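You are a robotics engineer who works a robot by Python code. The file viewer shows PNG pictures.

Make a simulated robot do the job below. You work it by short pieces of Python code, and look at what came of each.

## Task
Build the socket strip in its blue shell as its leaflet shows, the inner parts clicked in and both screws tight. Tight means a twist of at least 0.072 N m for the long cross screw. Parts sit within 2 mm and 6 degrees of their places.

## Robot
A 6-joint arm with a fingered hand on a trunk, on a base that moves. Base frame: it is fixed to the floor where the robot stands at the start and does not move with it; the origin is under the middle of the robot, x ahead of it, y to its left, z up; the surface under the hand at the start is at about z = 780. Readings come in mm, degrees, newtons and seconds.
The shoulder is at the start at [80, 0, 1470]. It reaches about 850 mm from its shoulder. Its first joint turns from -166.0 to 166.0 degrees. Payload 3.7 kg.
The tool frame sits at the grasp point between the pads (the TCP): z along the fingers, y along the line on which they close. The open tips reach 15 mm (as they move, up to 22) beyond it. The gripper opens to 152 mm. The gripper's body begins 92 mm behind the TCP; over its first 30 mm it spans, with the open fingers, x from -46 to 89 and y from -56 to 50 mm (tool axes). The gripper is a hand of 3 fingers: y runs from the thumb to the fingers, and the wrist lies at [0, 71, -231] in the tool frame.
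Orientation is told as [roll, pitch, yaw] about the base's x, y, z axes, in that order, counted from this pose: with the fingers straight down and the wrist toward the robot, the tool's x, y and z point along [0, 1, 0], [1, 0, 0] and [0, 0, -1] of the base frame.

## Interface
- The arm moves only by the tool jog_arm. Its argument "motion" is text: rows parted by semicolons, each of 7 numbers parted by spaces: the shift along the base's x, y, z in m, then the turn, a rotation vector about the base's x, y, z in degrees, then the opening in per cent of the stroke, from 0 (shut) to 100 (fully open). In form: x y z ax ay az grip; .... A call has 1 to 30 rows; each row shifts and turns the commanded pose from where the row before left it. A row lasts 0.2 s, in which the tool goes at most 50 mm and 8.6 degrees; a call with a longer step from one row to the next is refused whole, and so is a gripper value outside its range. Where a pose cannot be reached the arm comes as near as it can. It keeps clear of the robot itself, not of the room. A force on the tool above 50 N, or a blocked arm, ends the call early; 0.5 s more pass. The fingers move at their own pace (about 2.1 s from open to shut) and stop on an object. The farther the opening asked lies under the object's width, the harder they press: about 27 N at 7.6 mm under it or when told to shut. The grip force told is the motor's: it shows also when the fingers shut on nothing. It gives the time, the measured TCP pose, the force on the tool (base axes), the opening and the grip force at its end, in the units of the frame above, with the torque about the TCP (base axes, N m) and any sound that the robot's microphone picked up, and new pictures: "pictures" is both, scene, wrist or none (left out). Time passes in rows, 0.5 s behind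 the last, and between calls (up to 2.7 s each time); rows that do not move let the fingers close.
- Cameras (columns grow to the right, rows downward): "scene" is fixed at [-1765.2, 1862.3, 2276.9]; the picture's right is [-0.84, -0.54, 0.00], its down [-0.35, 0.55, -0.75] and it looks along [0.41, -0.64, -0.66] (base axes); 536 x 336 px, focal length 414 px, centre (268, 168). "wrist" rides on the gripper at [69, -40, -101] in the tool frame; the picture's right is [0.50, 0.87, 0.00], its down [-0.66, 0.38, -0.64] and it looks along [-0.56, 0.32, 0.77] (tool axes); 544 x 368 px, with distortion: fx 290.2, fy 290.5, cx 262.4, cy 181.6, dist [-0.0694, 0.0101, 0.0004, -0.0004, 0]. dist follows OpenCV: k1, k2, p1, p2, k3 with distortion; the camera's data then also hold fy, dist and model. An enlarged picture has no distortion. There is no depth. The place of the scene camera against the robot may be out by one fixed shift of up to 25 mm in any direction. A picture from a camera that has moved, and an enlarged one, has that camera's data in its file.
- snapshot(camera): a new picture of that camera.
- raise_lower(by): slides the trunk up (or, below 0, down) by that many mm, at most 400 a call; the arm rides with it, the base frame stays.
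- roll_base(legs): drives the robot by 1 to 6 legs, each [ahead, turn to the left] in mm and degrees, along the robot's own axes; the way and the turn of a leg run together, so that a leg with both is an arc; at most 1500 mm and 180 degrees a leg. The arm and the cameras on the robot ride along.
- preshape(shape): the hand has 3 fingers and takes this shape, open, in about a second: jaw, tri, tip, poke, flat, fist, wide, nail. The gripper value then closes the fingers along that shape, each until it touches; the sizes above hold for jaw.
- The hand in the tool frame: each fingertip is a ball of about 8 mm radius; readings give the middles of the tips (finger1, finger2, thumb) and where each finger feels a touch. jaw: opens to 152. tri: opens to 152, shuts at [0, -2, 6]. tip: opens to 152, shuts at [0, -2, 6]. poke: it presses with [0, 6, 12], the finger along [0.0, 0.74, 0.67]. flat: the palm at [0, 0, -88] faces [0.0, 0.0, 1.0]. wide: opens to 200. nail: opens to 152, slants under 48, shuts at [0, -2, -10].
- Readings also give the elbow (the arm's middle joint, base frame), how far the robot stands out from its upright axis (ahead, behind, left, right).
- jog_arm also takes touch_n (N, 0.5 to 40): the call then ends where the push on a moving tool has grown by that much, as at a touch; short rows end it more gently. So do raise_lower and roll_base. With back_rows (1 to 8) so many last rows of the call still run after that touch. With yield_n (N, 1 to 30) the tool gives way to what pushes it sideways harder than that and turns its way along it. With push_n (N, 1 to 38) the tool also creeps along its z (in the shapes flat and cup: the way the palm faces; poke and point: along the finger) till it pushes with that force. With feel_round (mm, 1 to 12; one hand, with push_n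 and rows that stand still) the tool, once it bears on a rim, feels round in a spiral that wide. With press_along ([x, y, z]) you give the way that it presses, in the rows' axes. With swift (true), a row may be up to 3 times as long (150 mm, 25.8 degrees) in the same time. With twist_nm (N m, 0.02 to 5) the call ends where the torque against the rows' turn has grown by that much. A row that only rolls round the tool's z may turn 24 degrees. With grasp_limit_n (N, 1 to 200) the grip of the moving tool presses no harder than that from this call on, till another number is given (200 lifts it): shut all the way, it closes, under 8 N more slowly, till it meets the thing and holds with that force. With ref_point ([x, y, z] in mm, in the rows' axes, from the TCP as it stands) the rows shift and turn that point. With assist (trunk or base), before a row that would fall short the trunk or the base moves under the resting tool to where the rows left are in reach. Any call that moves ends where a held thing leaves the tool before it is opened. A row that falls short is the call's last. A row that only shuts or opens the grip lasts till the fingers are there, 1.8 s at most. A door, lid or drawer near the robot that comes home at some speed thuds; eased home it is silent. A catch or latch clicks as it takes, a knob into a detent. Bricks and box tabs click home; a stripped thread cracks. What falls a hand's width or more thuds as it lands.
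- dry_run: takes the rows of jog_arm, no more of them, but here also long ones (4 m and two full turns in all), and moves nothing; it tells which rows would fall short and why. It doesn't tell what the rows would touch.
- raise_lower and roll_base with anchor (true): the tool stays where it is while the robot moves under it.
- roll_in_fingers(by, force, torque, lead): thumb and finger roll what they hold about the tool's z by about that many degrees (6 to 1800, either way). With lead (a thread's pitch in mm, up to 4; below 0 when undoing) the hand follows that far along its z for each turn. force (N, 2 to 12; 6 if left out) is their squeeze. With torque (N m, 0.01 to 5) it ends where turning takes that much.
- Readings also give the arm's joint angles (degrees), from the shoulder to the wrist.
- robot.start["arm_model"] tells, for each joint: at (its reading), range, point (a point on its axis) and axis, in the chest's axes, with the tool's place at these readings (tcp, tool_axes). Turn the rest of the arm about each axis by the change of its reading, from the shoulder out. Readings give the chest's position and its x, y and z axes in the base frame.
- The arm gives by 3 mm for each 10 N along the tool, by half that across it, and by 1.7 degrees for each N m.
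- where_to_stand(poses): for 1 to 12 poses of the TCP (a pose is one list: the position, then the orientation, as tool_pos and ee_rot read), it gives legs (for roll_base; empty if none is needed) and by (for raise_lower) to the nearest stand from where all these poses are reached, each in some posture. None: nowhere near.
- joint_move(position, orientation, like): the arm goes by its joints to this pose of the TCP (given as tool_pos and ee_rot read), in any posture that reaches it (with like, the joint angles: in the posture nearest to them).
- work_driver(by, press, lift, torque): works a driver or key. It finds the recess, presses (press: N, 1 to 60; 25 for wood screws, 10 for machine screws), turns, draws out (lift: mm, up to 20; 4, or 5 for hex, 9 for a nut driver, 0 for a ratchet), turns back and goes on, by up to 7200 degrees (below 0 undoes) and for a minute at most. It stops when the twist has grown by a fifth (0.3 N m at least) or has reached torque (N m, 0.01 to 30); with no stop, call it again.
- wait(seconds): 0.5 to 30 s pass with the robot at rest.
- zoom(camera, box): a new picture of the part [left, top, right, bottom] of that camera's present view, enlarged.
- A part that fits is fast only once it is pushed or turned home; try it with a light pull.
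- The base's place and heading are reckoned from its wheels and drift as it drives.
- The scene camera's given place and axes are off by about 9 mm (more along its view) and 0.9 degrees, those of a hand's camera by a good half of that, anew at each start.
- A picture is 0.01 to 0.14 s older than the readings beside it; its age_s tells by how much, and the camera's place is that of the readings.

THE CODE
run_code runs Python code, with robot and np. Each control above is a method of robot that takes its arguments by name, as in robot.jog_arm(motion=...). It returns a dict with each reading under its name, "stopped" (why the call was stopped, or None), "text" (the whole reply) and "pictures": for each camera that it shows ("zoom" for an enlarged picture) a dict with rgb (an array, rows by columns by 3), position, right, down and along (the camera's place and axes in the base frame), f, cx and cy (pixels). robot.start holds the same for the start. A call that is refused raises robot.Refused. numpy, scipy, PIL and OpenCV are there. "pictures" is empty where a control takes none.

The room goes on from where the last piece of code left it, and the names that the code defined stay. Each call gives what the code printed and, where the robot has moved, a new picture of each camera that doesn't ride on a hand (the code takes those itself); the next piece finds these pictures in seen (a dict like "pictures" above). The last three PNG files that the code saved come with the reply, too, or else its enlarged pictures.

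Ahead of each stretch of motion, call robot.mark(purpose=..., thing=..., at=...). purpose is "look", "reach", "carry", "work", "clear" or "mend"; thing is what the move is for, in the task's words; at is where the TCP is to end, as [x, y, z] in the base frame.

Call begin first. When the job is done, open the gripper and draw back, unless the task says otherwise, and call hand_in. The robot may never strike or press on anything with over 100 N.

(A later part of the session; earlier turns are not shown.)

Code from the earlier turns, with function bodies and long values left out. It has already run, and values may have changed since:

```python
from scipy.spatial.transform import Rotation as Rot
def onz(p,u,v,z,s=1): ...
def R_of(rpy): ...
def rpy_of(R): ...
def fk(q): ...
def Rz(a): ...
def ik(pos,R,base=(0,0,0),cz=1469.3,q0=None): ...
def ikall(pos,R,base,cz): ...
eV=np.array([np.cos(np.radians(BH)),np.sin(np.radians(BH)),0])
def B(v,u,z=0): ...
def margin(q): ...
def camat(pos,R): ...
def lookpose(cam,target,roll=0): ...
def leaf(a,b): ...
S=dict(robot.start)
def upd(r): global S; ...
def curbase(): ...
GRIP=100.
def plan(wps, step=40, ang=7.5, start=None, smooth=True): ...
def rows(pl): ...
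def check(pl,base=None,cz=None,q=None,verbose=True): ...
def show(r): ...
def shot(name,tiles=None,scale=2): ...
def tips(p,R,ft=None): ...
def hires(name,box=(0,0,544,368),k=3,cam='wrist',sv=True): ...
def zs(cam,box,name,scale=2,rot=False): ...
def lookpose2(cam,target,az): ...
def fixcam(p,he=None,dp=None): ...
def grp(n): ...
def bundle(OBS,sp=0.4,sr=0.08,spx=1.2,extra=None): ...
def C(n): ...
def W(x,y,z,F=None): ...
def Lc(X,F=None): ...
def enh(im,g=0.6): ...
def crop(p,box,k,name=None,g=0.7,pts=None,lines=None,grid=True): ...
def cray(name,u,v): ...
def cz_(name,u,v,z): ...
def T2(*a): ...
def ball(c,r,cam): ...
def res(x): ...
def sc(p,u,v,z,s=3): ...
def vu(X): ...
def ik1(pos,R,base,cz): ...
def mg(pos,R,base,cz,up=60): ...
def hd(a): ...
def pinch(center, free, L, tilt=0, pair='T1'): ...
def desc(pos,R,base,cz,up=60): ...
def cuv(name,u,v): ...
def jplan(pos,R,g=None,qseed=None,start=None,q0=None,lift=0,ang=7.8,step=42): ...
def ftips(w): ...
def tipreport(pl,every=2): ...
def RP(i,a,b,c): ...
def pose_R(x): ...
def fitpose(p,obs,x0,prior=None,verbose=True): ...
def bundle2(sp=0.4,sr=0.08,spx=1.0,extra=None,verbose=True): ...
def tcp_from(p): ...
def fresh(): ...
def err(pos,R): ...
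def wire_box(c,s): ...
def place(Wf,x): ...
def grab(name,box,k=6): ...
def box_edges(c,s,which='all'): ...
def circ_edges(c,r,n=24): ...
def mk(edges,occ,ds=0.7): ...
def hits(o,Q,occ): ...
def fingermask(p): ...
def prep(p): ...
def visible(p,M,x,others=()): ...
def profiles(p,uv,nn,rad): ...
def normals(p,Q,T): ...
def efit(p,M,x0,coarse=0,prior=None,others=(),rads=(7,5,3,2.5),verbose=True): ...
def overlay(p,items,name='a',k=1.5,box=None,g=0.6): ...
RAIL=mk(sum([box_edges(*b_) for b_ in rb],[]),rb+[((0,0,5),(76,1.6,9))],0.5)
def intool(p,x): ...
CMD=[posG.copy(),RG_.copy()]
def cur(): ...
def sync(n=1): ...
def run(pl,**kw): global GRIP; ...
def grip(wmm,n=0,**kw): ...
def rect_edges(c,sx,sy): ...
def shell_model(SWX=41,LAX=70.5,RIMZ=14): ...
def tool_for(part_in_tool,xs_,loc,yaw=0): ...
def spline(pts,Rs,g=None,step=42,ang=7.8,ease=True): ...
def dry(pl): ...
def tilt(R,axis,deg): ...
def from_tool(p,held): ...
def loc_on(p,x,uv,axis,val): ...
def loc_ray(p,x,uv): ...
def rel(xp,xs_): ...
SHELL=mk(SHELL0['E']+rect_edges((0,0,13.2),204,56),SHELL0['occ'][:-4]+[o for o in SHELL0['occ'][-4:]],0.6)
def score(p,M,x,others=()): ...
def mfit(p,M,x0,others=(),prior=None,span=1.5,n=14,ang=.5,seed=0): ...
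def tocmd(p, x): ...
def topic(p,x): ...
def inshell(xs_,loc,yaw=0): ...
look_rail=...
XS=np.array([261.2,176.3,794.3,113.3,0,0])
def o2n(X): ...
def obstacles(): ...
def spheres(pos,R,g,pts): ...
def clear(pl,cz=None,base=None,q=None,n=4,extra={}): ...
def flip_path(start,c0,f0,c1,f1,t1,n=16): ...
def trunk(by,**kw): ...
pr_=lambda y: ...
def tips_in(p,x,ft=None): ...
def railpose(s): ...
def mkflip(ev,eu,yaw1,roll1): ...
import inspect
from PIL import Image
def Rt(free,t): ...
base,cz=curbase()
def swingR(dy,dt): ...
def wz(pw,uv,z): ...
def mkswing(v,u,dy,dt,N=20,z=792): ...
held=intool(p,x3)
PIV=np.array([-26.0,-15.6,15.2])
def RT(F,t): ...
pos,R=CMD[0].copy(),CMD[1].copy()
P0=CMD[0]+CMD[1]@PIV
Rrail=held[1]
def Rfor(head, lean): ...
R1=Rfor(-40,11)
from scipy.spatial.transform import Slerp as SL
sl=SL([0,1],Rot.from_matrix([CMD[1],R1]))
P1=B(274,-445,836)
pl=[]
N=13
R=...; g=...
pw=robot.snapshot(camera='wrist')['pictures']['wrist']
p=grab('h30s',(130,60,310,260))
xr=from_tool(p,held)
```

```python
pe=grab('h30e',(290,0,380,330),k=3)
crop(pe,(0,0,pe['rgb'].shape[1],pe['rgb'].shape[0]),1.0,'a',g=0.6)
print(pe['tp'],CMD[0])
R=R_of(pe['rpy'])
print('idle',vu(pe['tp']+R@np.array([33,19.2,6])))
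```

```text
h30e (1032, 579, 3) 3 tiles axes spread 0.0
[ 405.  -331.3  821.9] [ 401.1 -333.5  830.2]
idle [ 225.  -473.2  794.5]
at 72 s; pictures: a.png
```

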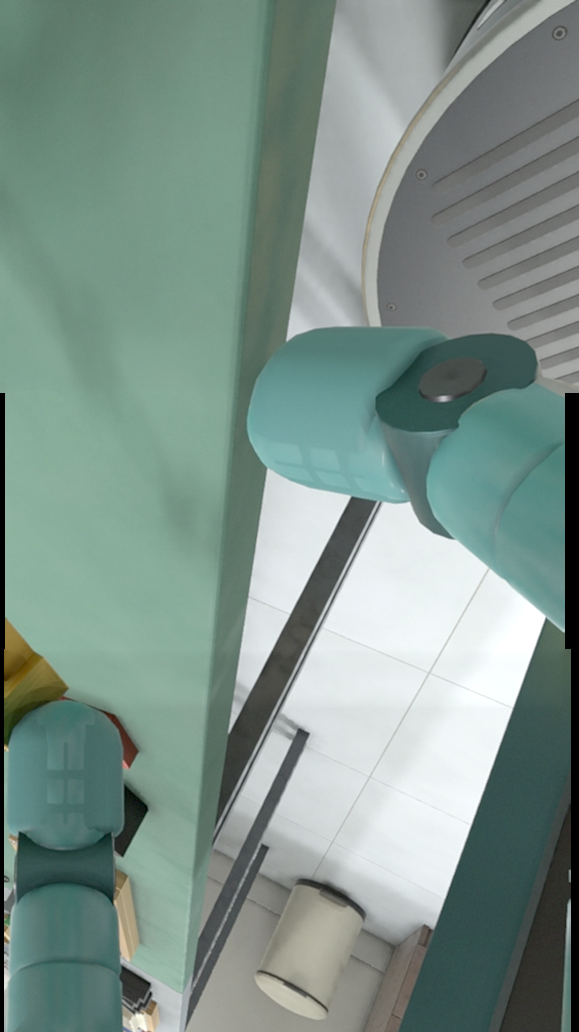

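```python
for uv in [(271,0),(258,180),(244,340),(228,520),(210,700)]:
    print(uv,vu(onz(pe,uv[0],uv[1],781)).round(1))
print(vu(pe['position']))
```

```text
(271, 0) [ 242.4 -516.5  781. ]
(258, 180) [ 241.7 -495.5  781. ]
(244, 340) [ 241.1 -468.8  781. ]
(228, 520) [ 240.2 -422.2  781. ]
(210, 700) [ 239.2 -336.2  781. ]
[ 206.5 -564.5  877.7]
at 72 s; pictures: none, as the robot has not moved
```

```python
pos,R=CMD[0].copy(),CMD[1].copy()
pl=[(pos+eV*dv+np.array([0,0,-d]),R,GRIP) for d,dv in ((4,1.5),(11,3.5),(19,4),(26,4),(31,4),(33.5,4),(35,4),(36.5,4))]
robot.mark(purpose='mend',thing='second contact rail',at=[float(a) for a in pl[-1][0].round()])
r=run(pl,touch_n=1.8)
p=grab('h31s',(130,60,310,260))
xr=from_tool(p,held); print(xr,vu(xr[:3]))
overlay(p,[(RAIL,xr)],'a',0.9)
```

```text
{'stopped': None, 'time_s': 74.3, 'tool_pos': [406.9, -328.7, 788.5], 'ee_rot': [-32.8, 16.1, 166.6], 'force': [-0.5, 1.3, -0.5], 'ft_torque': [-0.02, -0.01, 0.03], 'grip_width': 76.4, 'grip_force': 2.1, 'joint angles': [57.5, 15.2, 0.0, 48.9, 65.6, -80.3, 101.2]}
   fingertips: [[33.0, 19.2, 6.0], [-43.6, 24.8, 6.1], [-0.7, -49.8, 6.3]]
   touch: [-, [-45.7, 21.5, 14.3], [-4.9, -54.0, 14.7]]
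   joints allow a turn about the tool's z of: [50.0, -20.0]
  reading-cmd vuz [ 3.2  2.3 -5.2]
h31s (1227, 1106, 3) 12 tiles axes spread 0.0
[ 426.9 -305.8  788.9  -39.7  -11.3    0.2] [ 278.9 -445.   788.9]
at 74 s; pictures: scene, a.png
```

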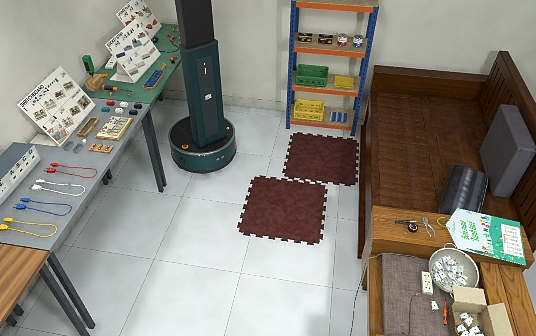

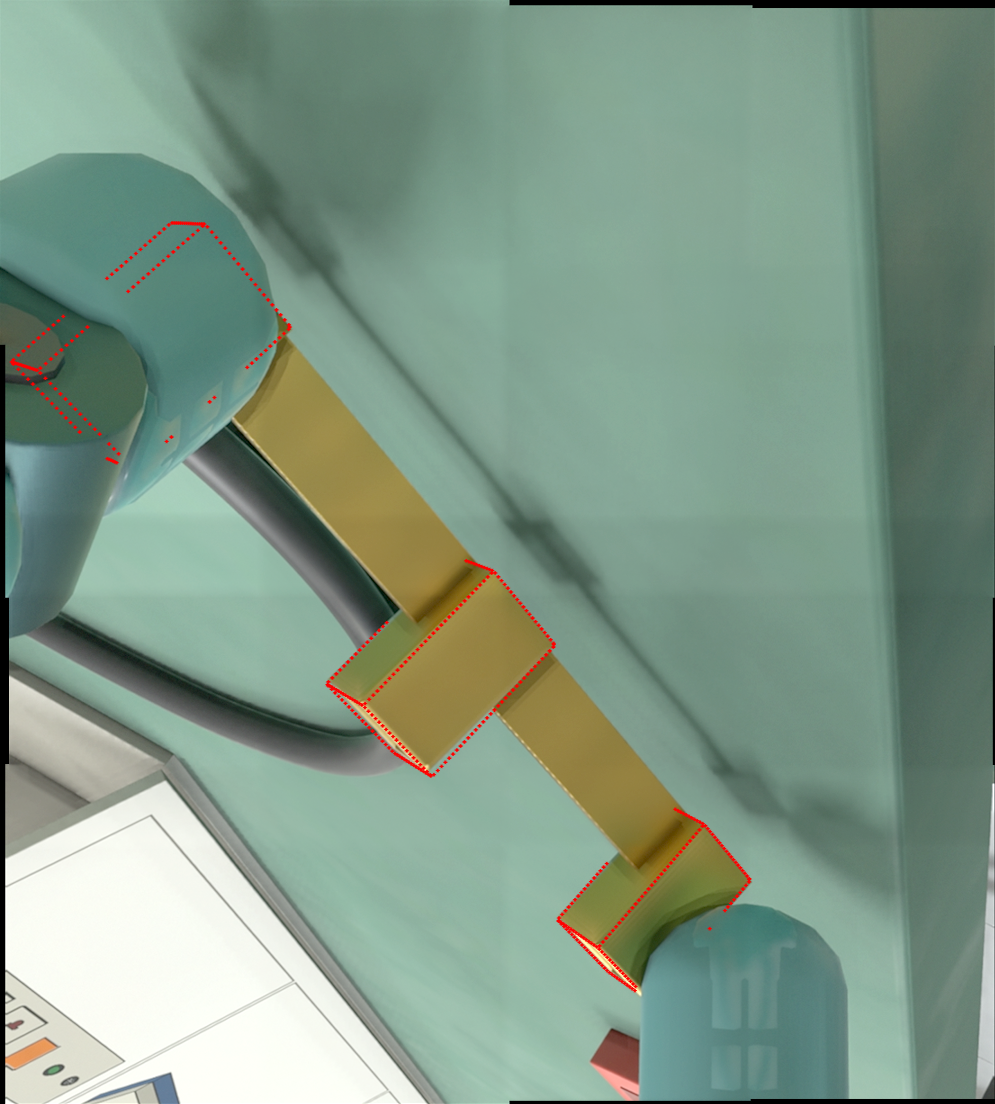

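```python
pos,R=CMD[0].copy(),CMD[1].copy()
pl=[(pos+np.array([0,0,-d]),R,GRIP) for d in (2.5,4.2,5.3,6.2)]
robot.mark(purpose='mend',thing='second contact rail',at=[float(a) for a in pl[-1][0].round()])
r=run(pl,touch_n=1.8)
p=grab('h32s',(130,60,310,260))
xr=from_tool(p,held); print(xr,vu(xr[:3]))
overlay(p,[(RAIL,xr)],'a',0.9)
```

```text
{'stopped': None, 'time_s': 75.3, 'tool_pos': [407.0, -329.4, 786.0], 'ee_rot': [-32.8, 16.1, 166.6], 'force': [-0.3, 0.3, -0.1], 'ft_torque': [0.0, 0.01, 0.01], 'grip_width': 76.4, 'grip_force': 1.7, 'joint angles': [57.4, 15.9, 0.0, 46.8, 65.8, -79.7, 99.9]}
   fingertips: [[33.0, 19.2, 6.0], [-43.6, 24.8, 6.1], [-0.7, -49.8, 6.3]]
   touch: [-, [-46.2, 21.3, 14.8], [-5.6, -54.2, 14.7]]
   joints allow a turn about the tool's z of: [50.0, -20.0]
  reading-cmd vuz [ 3.   1.6 -1.5]
h32s (1227, 1106, 3) 12 tiles axes spread 0.0
[ 426.1 -307.3  784.9  -39.5  -11.2    0.2] [ 277.7 -446.   784.9]
at 75 s; pictures: scene, a.png
```

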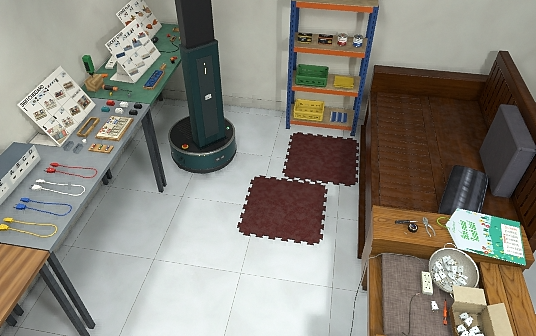

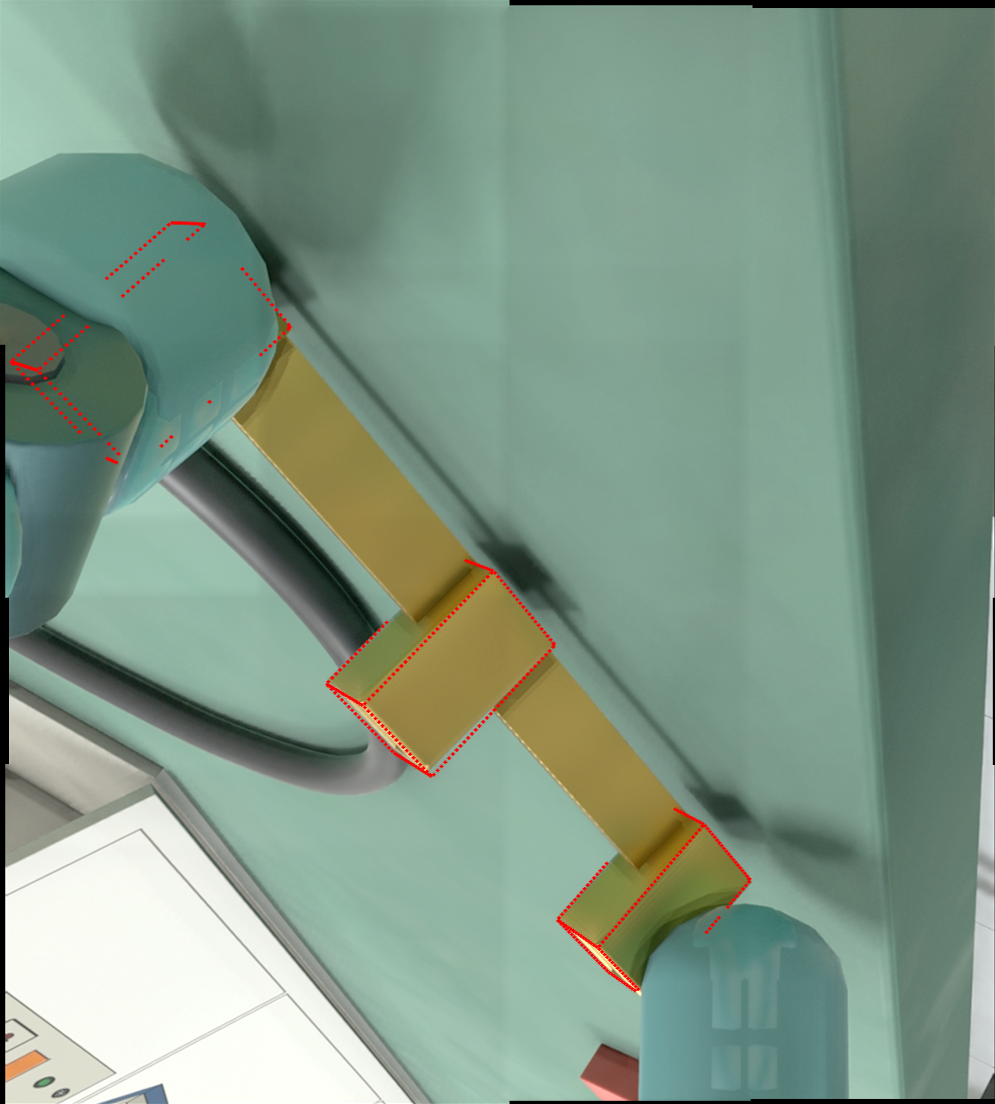

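```python
def P_(pl): return [(CMD[0].copy(),CMD[1].copy(),GRIP)]+list(pl)
CMD[0]=(np.array(S['tool_pos'])+p['tp'])/2; CMD[1]=R_of((np.array(S['ee_rot'])+p['rpy'])/2)
pos,R=CMD[0].copy(),CMD[1].copy()
fd=hd(-129.5)
pl=P_([(pos+np.array([0,0,-1.5]),R,GRIP),(pos+np.array([0,0,-2.2]),R,GRIP)]+[(pos+np.array([0,0,-2.2])+fd*0.6*(i+1),R,w/1.52) for i,w in enumerate((82,88,94,100,106))])
print(rows(pl))
robot.mark(purpose='mend',thing='second contact rail',at=[float(a) for a in pl[-1][0].round()])
r=run(pl)
p=grab('h33s',(130,60,310,260))
crop(p,(0,0,p['rgb'].shape[1],p['rgb'].shape[0]),0.9,'a')
```

```text
['0.00000 0.00000 -0.00150 0.000 0.000 0.000 50.00', '0.00000 0.00000 -0.00070 0.000 0.000 0.000 50.00', '-0.00038 -0.00046 0.00000 0.000 0.000 0.000 53.95', '-0.00038 -0.00046 0.00000 0.000 0.000 0.000 57.89', '-0.00038 -0.00046 0.00000 0.000 0.000 0.000 61.84', '-0.00038 -0.00046 0.00000 0.000 0.000 0.000 65.79', '-0.00038 -0.00046 0.00000 0.000 0.000 0.000 69.74']
{'stopped': None, 'time_s': 77.9, 'tool_pos': [404.8, -333.1, 783.8], 'ee_rot': [-32.7, 16.1, 166.6], 'force': [-0.5, 0.1, 0.6], 'ft_torque': [-0.02, -0.01, 0.01], 'grip_width': 104.2, 'grip_force': 0.1, 'joint angles': [57.8, 16.7, 0.0, 45.3, 65.8, -79.7, 99.1]}
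   fingertips: [[52.7, 30.9, 5.6], [-52.2, 29.8, 5.9], [0.3, -61.0, 6.2]]
   joints allow a turn about the tool's z of: [50.0, -20.0]
  reading-cmd vuz [ 0.4 -1.   0.5]
h33s (1227, 1106, 3) 12 tiles axes spread 0.0
at 78 s; pictures: scene, a.png
```

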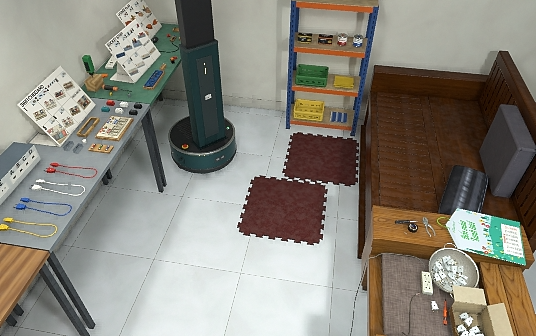

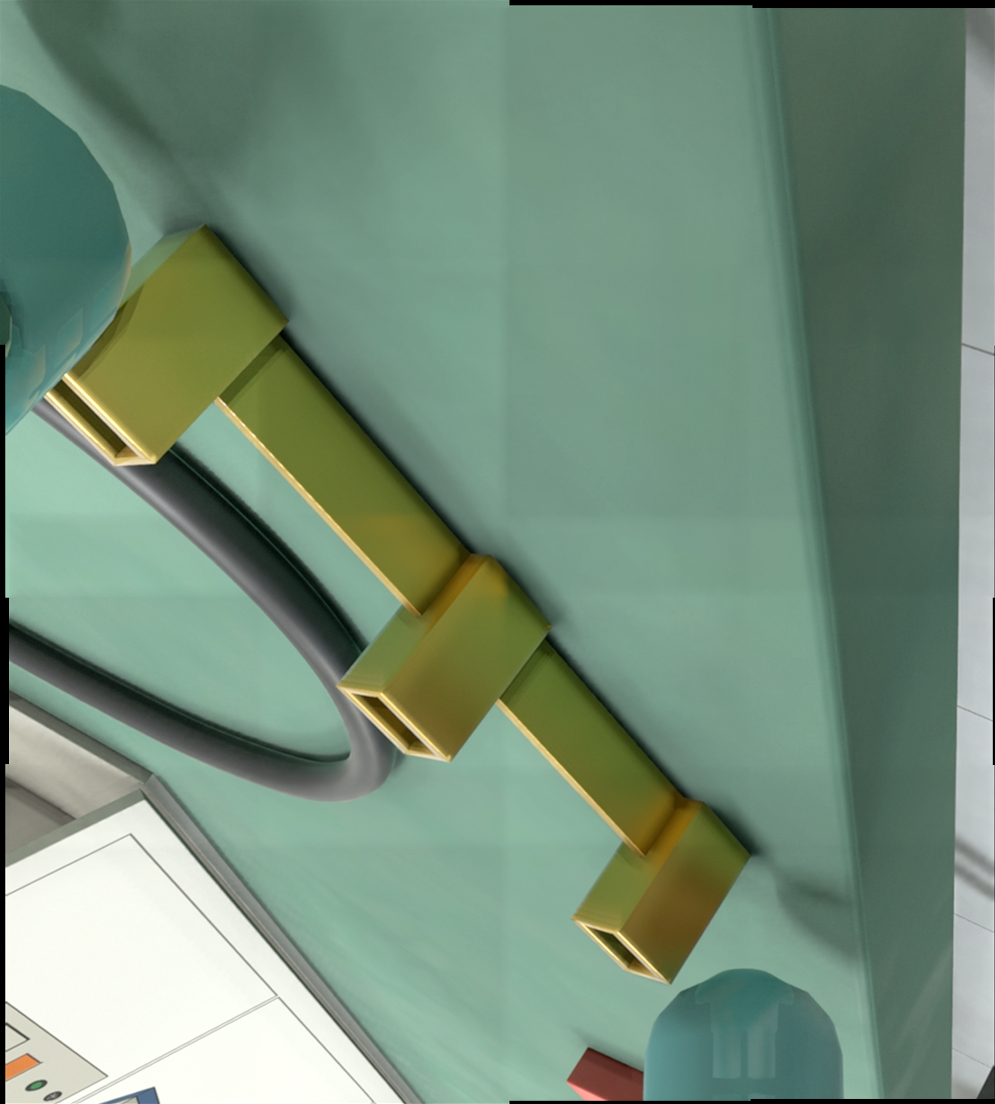

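```python
xr=from_tool(p,held); xr[4]=0
x4=mfit(p,RAIL,xr,span=2.5); x4=x4[0] if isinstance(x4,tuple) else x4
overlay(p,[(RAIL,x4)],'a',0.7)
xc=tocmd(p,x4); print(xc, vu(xc[:3]))
print(tips_in(p,x4,S['fingertips']) )
ctr=xc[:3]+np.array([0,0,12.]); F=xc[3]-90
pe_,Re_=pinch(ctr,F,86,30,'T2')
LP=Re_.T@(ctr-pe_); print(LP)
c0=CMD[0]+CMD[1]@LP; print(c0-ctr)
sl=SL([0,1],Rot.from_matrix([CMD[1],Re_])); pl=[]; N=13
for i in range(1,N+1):
    s=i/N; e=0.6*s*s*(3-2*s)+0.4*s
    c=c0+(ctr-c0)*e+np.array([0,0,5*np.sin(np.pi*min(1,s))**0.7+1.5*s]); R=sl(e).as_matrix()
    pl.append((c-R@LP,R,116/1.52))
pl=P_(pl)
for a,R,g in pl[::2]: print(vu(a+R@np.array([57,33,6])).round())
clear(pl); dry(pl)
```

```text
scores [3.83, 3.76, 2.46, 2.36, 2.16, 2.15]
fit [427.58, -305.49, 781.58, -38.08, -0.19, -0.39] n 528 / 543 rms 0.7 sd [0.04, 0.15, 0.05, 0.12, 0.26, 0.06]
[ 427.1 -305.   781.   -38.1   -0.3   -0.3] [ 279.4 -444.2  781. ]
[[ -2.6 -81.6 -38.7]
 [-52.8  -7.9  16.6]
 [ 52.1  -7.8  13.8]]
[-25.5 -14.7   6. ]
[-6.  -6.   2.8]
[ 204. -484.  740.]
[ 200. -487.  752.]
[ 195. -490.  769.]
[ 192. -492.  790.]
[ 194. -492.  811.]
[ 199. -489.  829.]
[ 205. -486.  840.]
rows 13 ikerr 0.0 margin 17.7 q [  9.  -5.  92. -13. -55. 154.] {'leaf1': (144.7, 'palm', 13), 'leaf2': (243.8, 'thm', 13), 'wall': (408.4, 'palm', 13), 'table': (-36.2, 'f1k', 0)}
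every row is in reach
at 78 s; pictures: scene, a.png
```

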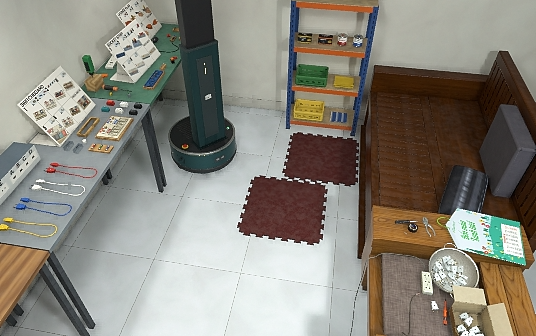

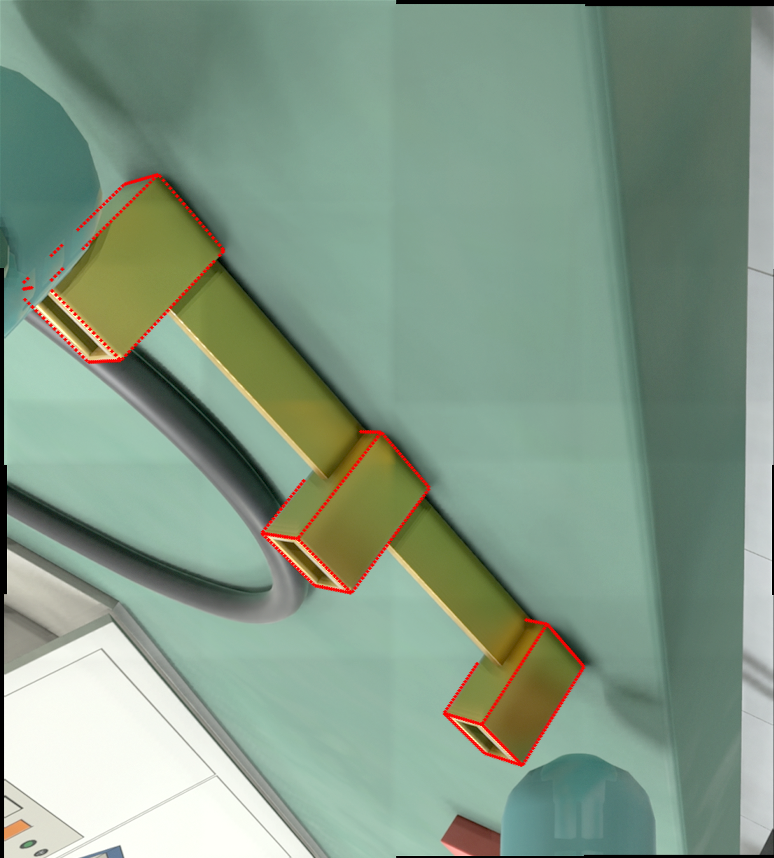

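```python
robot.mark(purpose='mend',thing='second contact rail',at=[float(a) for a in pl[-1][0].round()])
r=run(pl)
p=grab('h34s',(110,30,320,290))
x5=mfit(p,RAIL,topic(p,xc),span=2.5); x5=x5[0] if isinstance(x5,tuple) else x5
overlay(p,[(RAIL,x5)],'a',0.7)
xc=tocmd(p,x5); print(xc, vu(xc[:3]))
print(tips_in(p,x5,S['fingertips']) )
```

```text
{'stopped': None, 'time_s': 80.9, 'tool_pos': [412.5, -323.6, 813.5], 'ee_rot': [26.7, -14.7, 168.4], 'force': [0.4, -1.0, 0.7], 'ft_torque': [0.03, -0.03, 0.01], 'grip_width': 113.2, 'grip_force': 0.0, 'joint angles': [9.2, -4.3, 0.0, 91.8, -13.6, -55.6, 154.4]}
   fingertips: [[57.5, 33.1, 5.9], [-57.5, 33.7, 6.0], [-0.8, -66.7, 6.1]]
   joints allow a turn about the tool's z of: [10.0, -110.0]
  reading-cmd vuz [-1.  -0.6 -1. ]
h34s (1610, 1310, 3) 15 tiles axes spread 0.0
scores [4.63, 4.02, 2.86, 2.83, 2.27, 2.19]
fit [428.94, -303.57, 782.8, -37.55, -0.32, -0.1] n 600 / 602 rms 0.52 sd [0.06, 0.06, 0.14, 0.02, 0.11, 0.13]
[ 428.3 -303.4  781.7  -37.5   -0.2   -0.3] [ 281.1 -443.2  781.7]
[[ -0.5 -85.1  60.5]
 [-57.9   1.6  11.4]
 [ 57.4   1.3  10.1]]
at 81 s; pictures: scene, a.png
```

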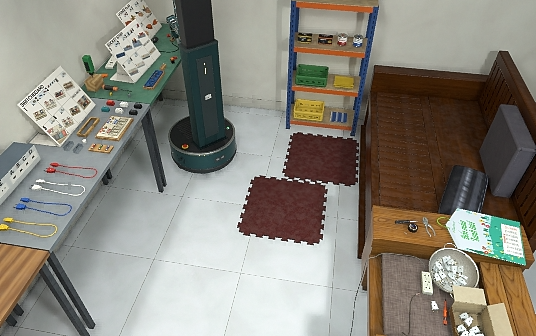

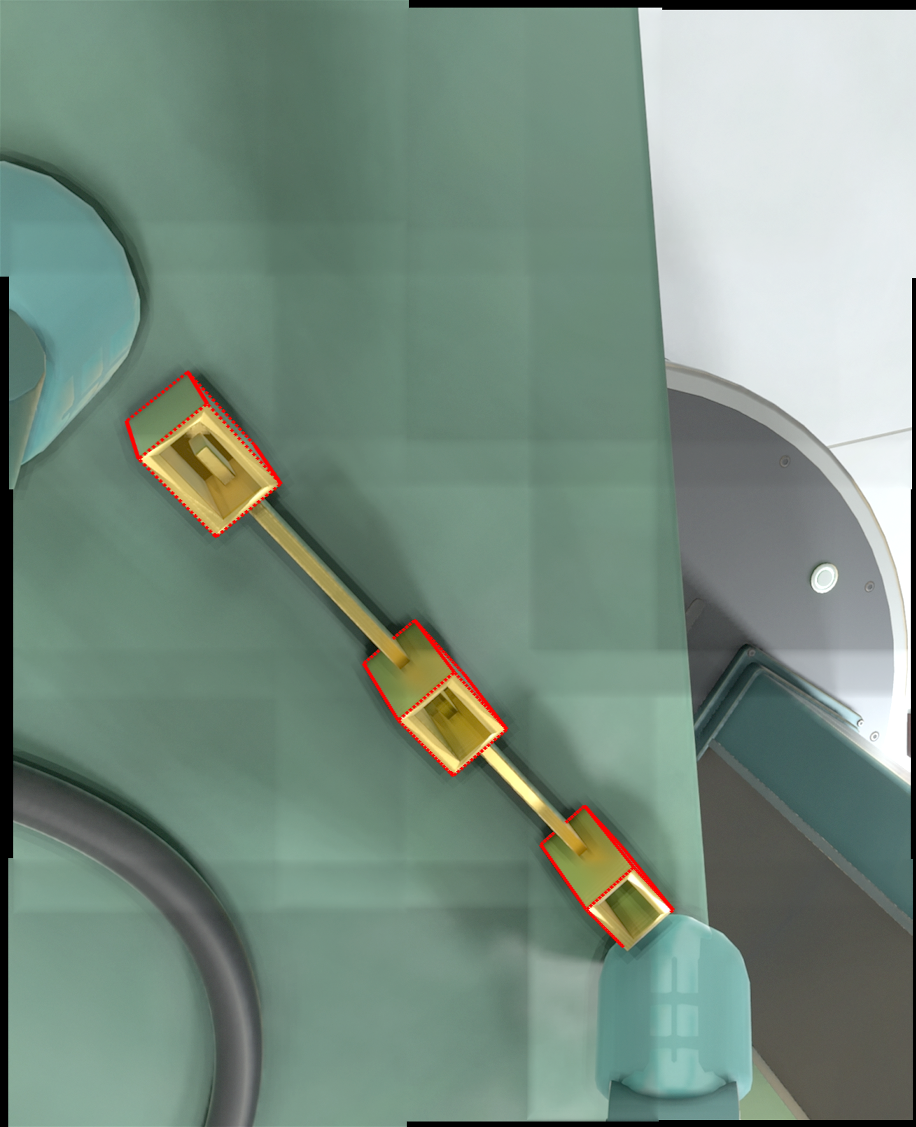

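```python
pos,R=CMD[0].copy(),CMD[1].copy()
Rr=pose_R(xc); d=Rr@np.array([0,2.1,-0.3])
pl=P_([(pos+d*0.7,R,112/1.52),(pos+d,R,108/1.52),(pos+d,R,0)]+[(pos+d,R,0)]*12)
robot.mark(purpose='mend',thing='second contact rail',at=[float(a) for a in pl[-1][0].round()])
r=run(pl)
p=grab('h35s',(110,30,320,290))
x5=mfit(p,RAIL,topic(p,xc),span=2.5); x5=x5[0] if isinstance(x5,tuple) else x5
overlay(p,[(RAIL,x5)],'a',0.7)
print(tips_in(p,x5,S['fingertips']) )
```

```text
{'stopped': None, 'time_s': 85.0, 'tool_pos': [415.0, -320.9, 812.3], 'ee_rot': [26.6, -14.7, 168.4], 'force': [-0.6, 0.0, 0.2], 'ft_torque': [0.03, 0.02, 0.02], 'grip_width': 76.7, 'grip_force': 0.2, 'joint angles': [8.8, -4.3, 0.0, 91.5, -13.8, -55.5, 154.9]}
   mean force: [-0.14, -0.05, 0.09]
   fingertips: [[9.3, 5.7, 5.8], [-50.0, 28.2, 6.1], [0.5, -60.0, 6.1]]
   joints allow a turn about the tool's z of: [10.0, -120.0]
  reading-cmd vuz [ 0.6 -0.1 -1.8]
h35s (1610, 1310, 3) 15 tiles axes spread 0.0
scores [4.36, 4.35, 4.34, 4.31, 4.31, 3.87]
fit [427.4, -305.05, 782.27, -37.31, -0.15, -0.46] n 544 / 546 rms 0.63 sd [0.1, 0.09, 0.21, 0.02, 0.11, 0.16]
[[ -1.7 -34.2  31.8]
 [-50.6   1.1  12.2]
 [ 51.   -0.1  10.6]]
at 85 s; pictures: scene, a.png
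```

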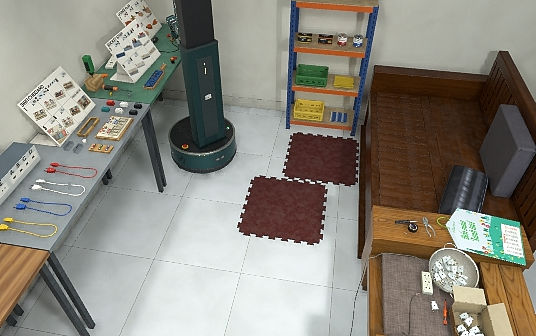

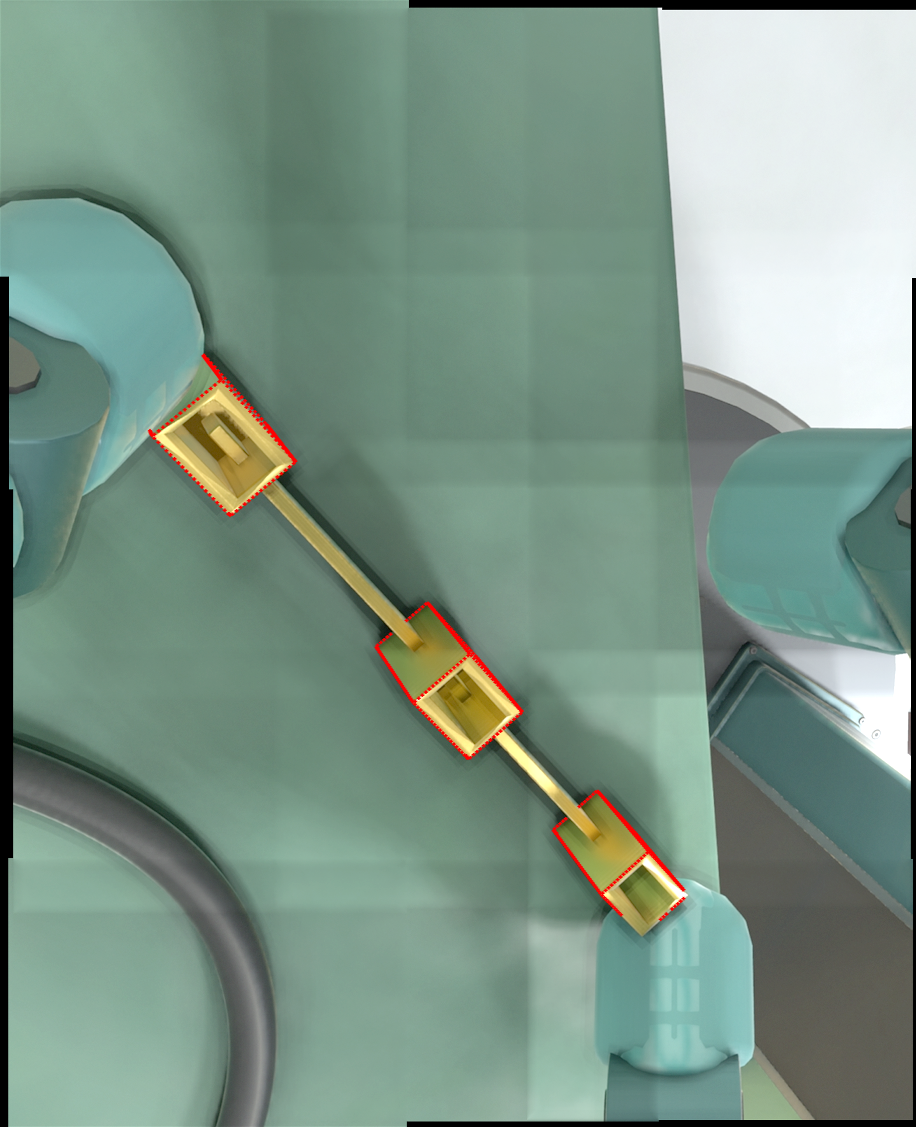

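```python
r=robot.wait(seconds=1.0); upd(r); show(r)
p=grab('h36s',(130,60,320,270))
x5=mfit(p,RAIL,x5,span=2.5); x5=x5[0] if isinstance(x5,tuple) else x5
overlay(p,[(RAIL,x5)],'a',0.7)
print(tips_in(p,x5,S['fingertips']) )
held=intool(p,x5)
ph,Rh=tool_for(held,XS,(-32,9.5,31)); print(ph,rpy_of(Rh))
for c in (1420,1469): 
    print(c,ik1(ph,Rh,base,c)[:2], ik1(ph-[0,0,32],Rh,base,c)[:2])
```

```text
{'stopped': None, 'time_s': 86.0, 'tool_pos': [415.0, -320.9, 812.2], 'ee_rot': [26.6, -14.7, 168.4], 'force': [0.2, -0.4, -0.1], 'ft_torque': [0.01, 0.02, 0.0], 'grip_width': 71.2, 'grip_force': 7.1, 'joint angles': [8.8, -4.3, 0.0, 91.5, -13.8, -55.5, 154.9]}
   mean force: [0.01, 0.08, -0.15]
   fingertips: [[-4.1, -0.8, 1.5], [-49.7, 27.6, 5.7], [0.0, -57.0, 6.3]]
   touch: [-, [-46.1, 23.2, 6.5], [-3.2, -50.6, 6.3]]
h36s (1288, 1168, 3) 12 tiles axes spread 0.0
scores [5.55, 5.53, 5.37, 5.35, 5.31, 4.12]
fit [426.31, -305.45, 783.01, -37.78, -0.0, -0.8] n 472 / 473 rms 0.47 sd [0.11, 0.09, 0.23, 0.03, 0.12, 0.16]
[[ -1.7 -18.2  27.3]
 [-49.2   1.9  12. ]
 [ 48.8   0.3   9.9]]
[284.4 151.2 855.9] [ 26.1 -15.5 -40.4]
1420 (array([-94.5, -23.5,   0. , 117.1,  16.2, -64.2,  99.1]), np.float64(2.887407296645742e-13)) (array([-94.5, -22.8,   0. , 109.7,  17.3, -57.7,  96.8]), np.float64(2.111355945770556e-13))
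1469 (array([-94.5, -22.2,   0. , 105.5,  18. , -54.3,  95.5]), np.float64(2.1883505687710287e-13)) (array([-94.4, -20.5,   0. ,  97.2,  19.7, -48. ,  92.7]), np.float64(4.961352214944287e-13))
at 86 s; pictures: scene, a.png
```

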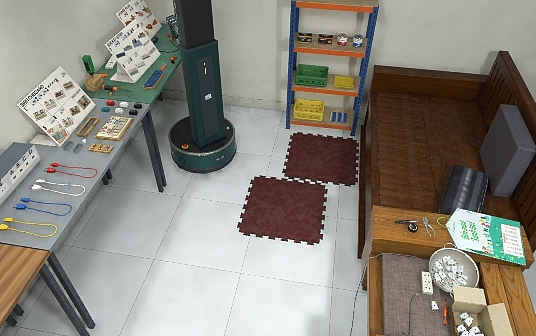

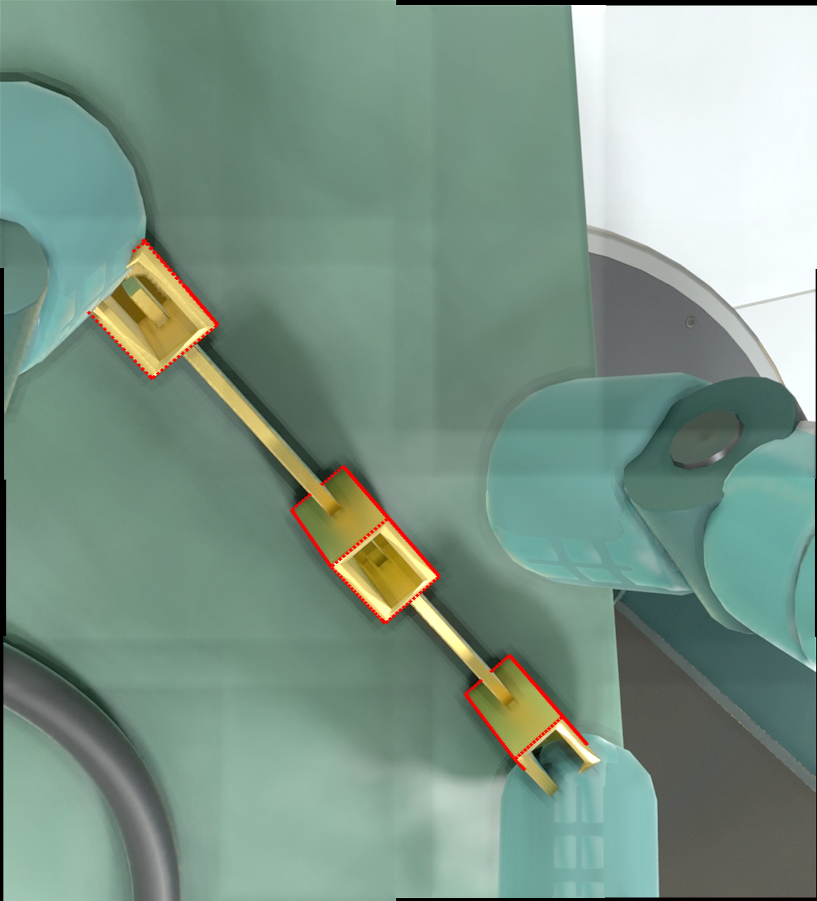

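```python
Rh2=tilt(Rh,pose_R(XS)[:,0],2); print(rpy_of(Rh2),rpy_of(RT(23.3,32)))
def viaR(F,t): return RT(F,t)
cen=held[0]
def TP(P,R): return P-R@cen
best=None
for F1,F2,F3,v2 in [(-105,-50,5,385),(-95,-30,15,385),(-110,-65,-10,385),(-105,-50,5,360)]:
    Rs=[CMD[1],CMD[1],RT(F1,30),RT(F2,26),RT(F3,26),Rh]
    c0=CMD[0]+CMD[1]@cen
    Ps=[c0,c0+np.array([0,0,14.])+eV*2,B(320,-390,830),B(v2-10,-240,850),B(v2-15,-70,852),ph+Rh@cen]
    pl=spline([TP(P,R) for P,R in zip(Ps,Rs)],Rs,0)
    print(F1,F2,F3,v2,len(pl)); clear(pl); dry(pl)
```

```text
[ 24.3 -14.6 -39.9] [ 28.4 -15.4 -40.6]
-105 -50 5 385 23
rows 22 ikerr 0.0 margin 17.2 q [-95. -23. 117.  16. -64.  99.] {'leaf1': (47.4, 'th', 14), 'leaf2': (214.7, 'thm', 7), 'wall': (295.5, 'cam', 13), 'table': (31.8, 'f2k', 0)}
every row is in reach
-95 -30 15 385 24
rows 23 ikerr 0.0 margin 17.2 q [-95. -23. 117.  16. -64.  99.] {'leaf1': (43.3, 'f1', 16), 'leaf2': (212.8, 'f1', 13), 'wall': (305.2, 'cam', 14), 'table': (31.8, 'f2k', 0)}
every row is in reach
-110 -65 -10 385 22
rows 21 ikerr 0.0 margin 17.2 q [-95. -23. 117.  16. -64.  99.] {'leaf1': (50.3, 'th', 12), 'leaf2': (212.7, 'thm', 6), 'wall': (290.6, 'cam', 11), 'table': (31.8, 'f2k', 0)}
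every row is in reach
-105 -50 5 360 23
rows 22 ikerr 0.0 margin 17.2 q [-95. -23. 117.  16. -64.  99.] {'leaf1': (71.0, 'th', 14), 'leaf2': (222.6, 'thm', 6), 'wall': (322.7, 'cam', 12), 'table': (31.8, 'f2k', 0)}
would fall short: row 9, 10, 11, 12, 13, 14, 15, 16, 17, 18, 19, 20, 21, 22 (row 9: the arm would meet the robot's body; short by 7.0 mm and 2.0 degrees; another posture of the arm reaches the last pose; with assist the robot looks for a place from which the rows are in reach)
at 86 s; pictures: scene
```

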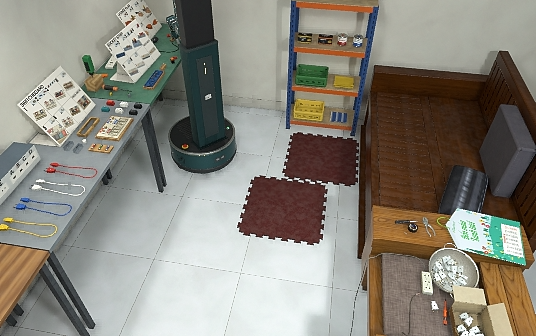

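```python
Rh2=tilt(Rh,pose_R(XS)[:,0],-2)
F1,F2,F3,v2=-105,-50,5,388
Rs=[CMD[1],CMD[1],RT(F1,30),RT(F2,26),RT(F3,26),Rh2]
Ps=[c0,c0+np.array([0,0,14.])+eV*2,B(320,-390,830),B(v2-10,-240,850),B(v2-15,-70,852),ph+Rh@cen]
pl=spline([TP(P,R) for P,R in zip(Ps,Rs)],Rs,0,step=38,ang=7.2)
print(len(pl),np.allclose(pl[0][0],CMD[0])); dry(pl)
robot.mark(purpose='carry',thing='second contact rail',at=[float(a) for a in pl[-1][0].round()])
r=run(pl)
look_rail('h37s')
```

```text
25 True
every row is in reach
{'stopped': None, 'time_s': 91.3, 'tool_pos': [283.5, 149.2, 856.4], 'ee_rot': [28.0, -17.0, -40.7], 'force': [0.5, 0.4, 0.4], 'ft_torque': [0.01, -0.04, -0.01], 'grip_width': 70.3, 'grip_force': 7.0, 'joint angles': [-97.4, -24.3, 0.0, 116.8, 13.0, -61.5, 101.3]}
   fingertips: [[-4.0, -1.3, 0.5], [-49.7, 27.6, 5.7], [0.5, -55.9, 5.8]]
   touch: [-, [-46.3, 22.5, 5.9], [-3.3, -51.1, 5.9]]
   joints allow a turn about the tool's z of: [30.0, -80.0]
  reading-cmd vuz [-0.5 -1.5 -0.2]
h37s (1748, 1603, 3) 15 tiles axes spread 0.0
fit [264.15, 142.69, 824.33, 113.31, -2.27, 1.34] n 453 / 454 rms 0.42 sd [0.07, 0.15, 0.24, 0.03, 0.12, 0.17]
scores [2.51, 2.51, 2.44, 2.43, 2.37, 2.32]
fit [259.17, 176.61, 793.06, 113.83] n 822 / 1064 rms 0.88 sd [0.03, 0.03, 0.08, 0.02]
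part in shell: xyz [-33.05, 9.15, 31.27] rot xyz [-2.27, 1.34, -0.51]
XS [260.68, 176.46, 793.26, 113.51, 0.17, -0.43]
at 91 s; pictures: scene, a.png
```

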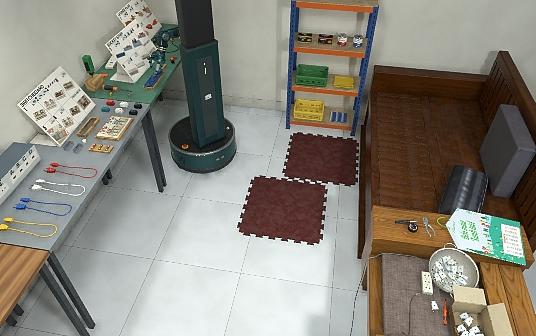

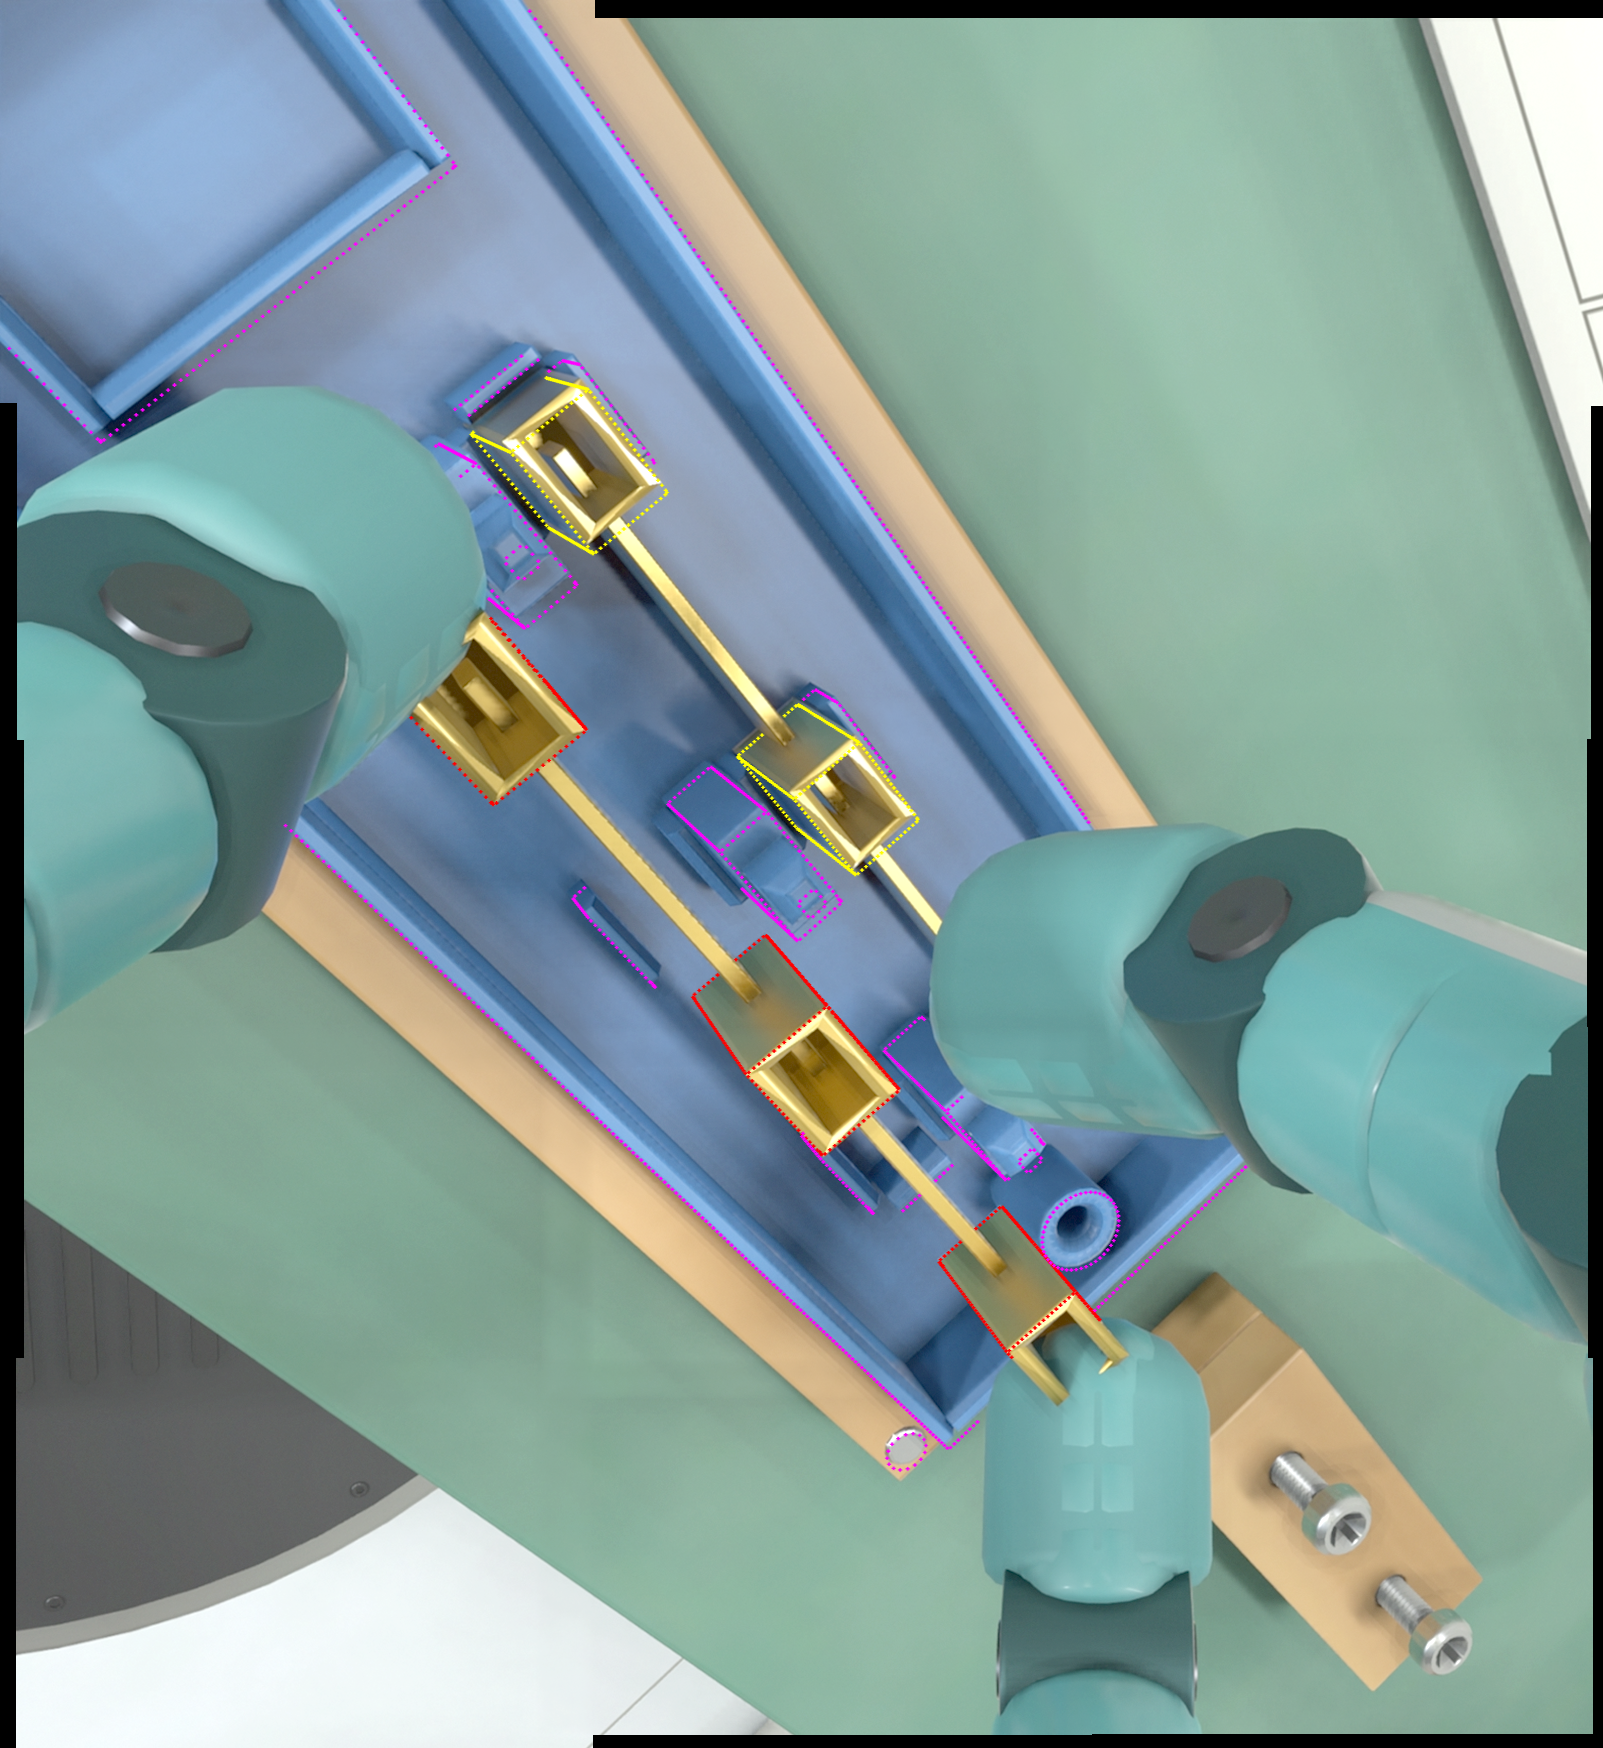

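```python
p=C('h37s') if callable(C) else None
print(type(p), p['rgb'].shape)
xs=topic(p,np.array(XS)); xh=from_tool(p,held)
print(xs,xh)
x1=inshell(xs,(-32,-9.5,0)) if True else None
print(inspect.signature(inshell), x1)
x1f=mfit(p,RAIL,np.array(x1,float),others=[(RAIL,xh)],span=1.5); x1f=x1f[0] if isinstance(x1f,tuple) else x1f
xs6=mfit(p,SHELL,xs,others=[(RAIL,xh),(RAIL,x1f)],span=1.2); xs6=xs6[0] if isinstance(xs6,tuple) else xs6
rel(x1f,xs6); rel(xh,xs6); rel(xh,x1f)
overlay(p,[(RAIL,xh),(SHELL,xs6),(RAIL,x1f)],'a',1.0)
```

```text
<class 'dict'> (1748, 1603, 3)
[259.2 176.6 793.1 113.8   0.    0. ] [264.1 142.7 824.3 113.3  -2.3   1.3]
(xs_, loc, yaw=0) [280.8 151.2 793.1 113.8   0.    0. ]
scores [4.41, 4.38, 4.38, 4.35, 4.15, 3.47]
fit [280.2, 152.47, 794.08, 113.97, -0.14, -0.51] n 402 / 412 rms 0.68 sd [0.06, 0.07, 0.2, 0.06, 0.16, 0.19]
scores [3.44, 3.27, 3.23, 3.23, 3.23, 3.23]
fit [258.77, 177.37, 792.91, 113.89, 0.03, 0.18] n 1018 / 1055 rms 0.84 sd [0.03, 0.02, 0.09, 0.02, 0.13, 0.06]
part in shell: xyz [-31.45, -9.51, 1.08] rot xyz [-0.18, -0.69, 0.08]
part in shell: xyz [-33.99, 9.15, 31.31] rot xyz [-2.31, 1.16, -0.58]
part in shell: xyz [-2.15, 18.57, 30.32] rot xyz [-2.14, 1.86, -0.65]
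at 91 s; pictures: a.png
```

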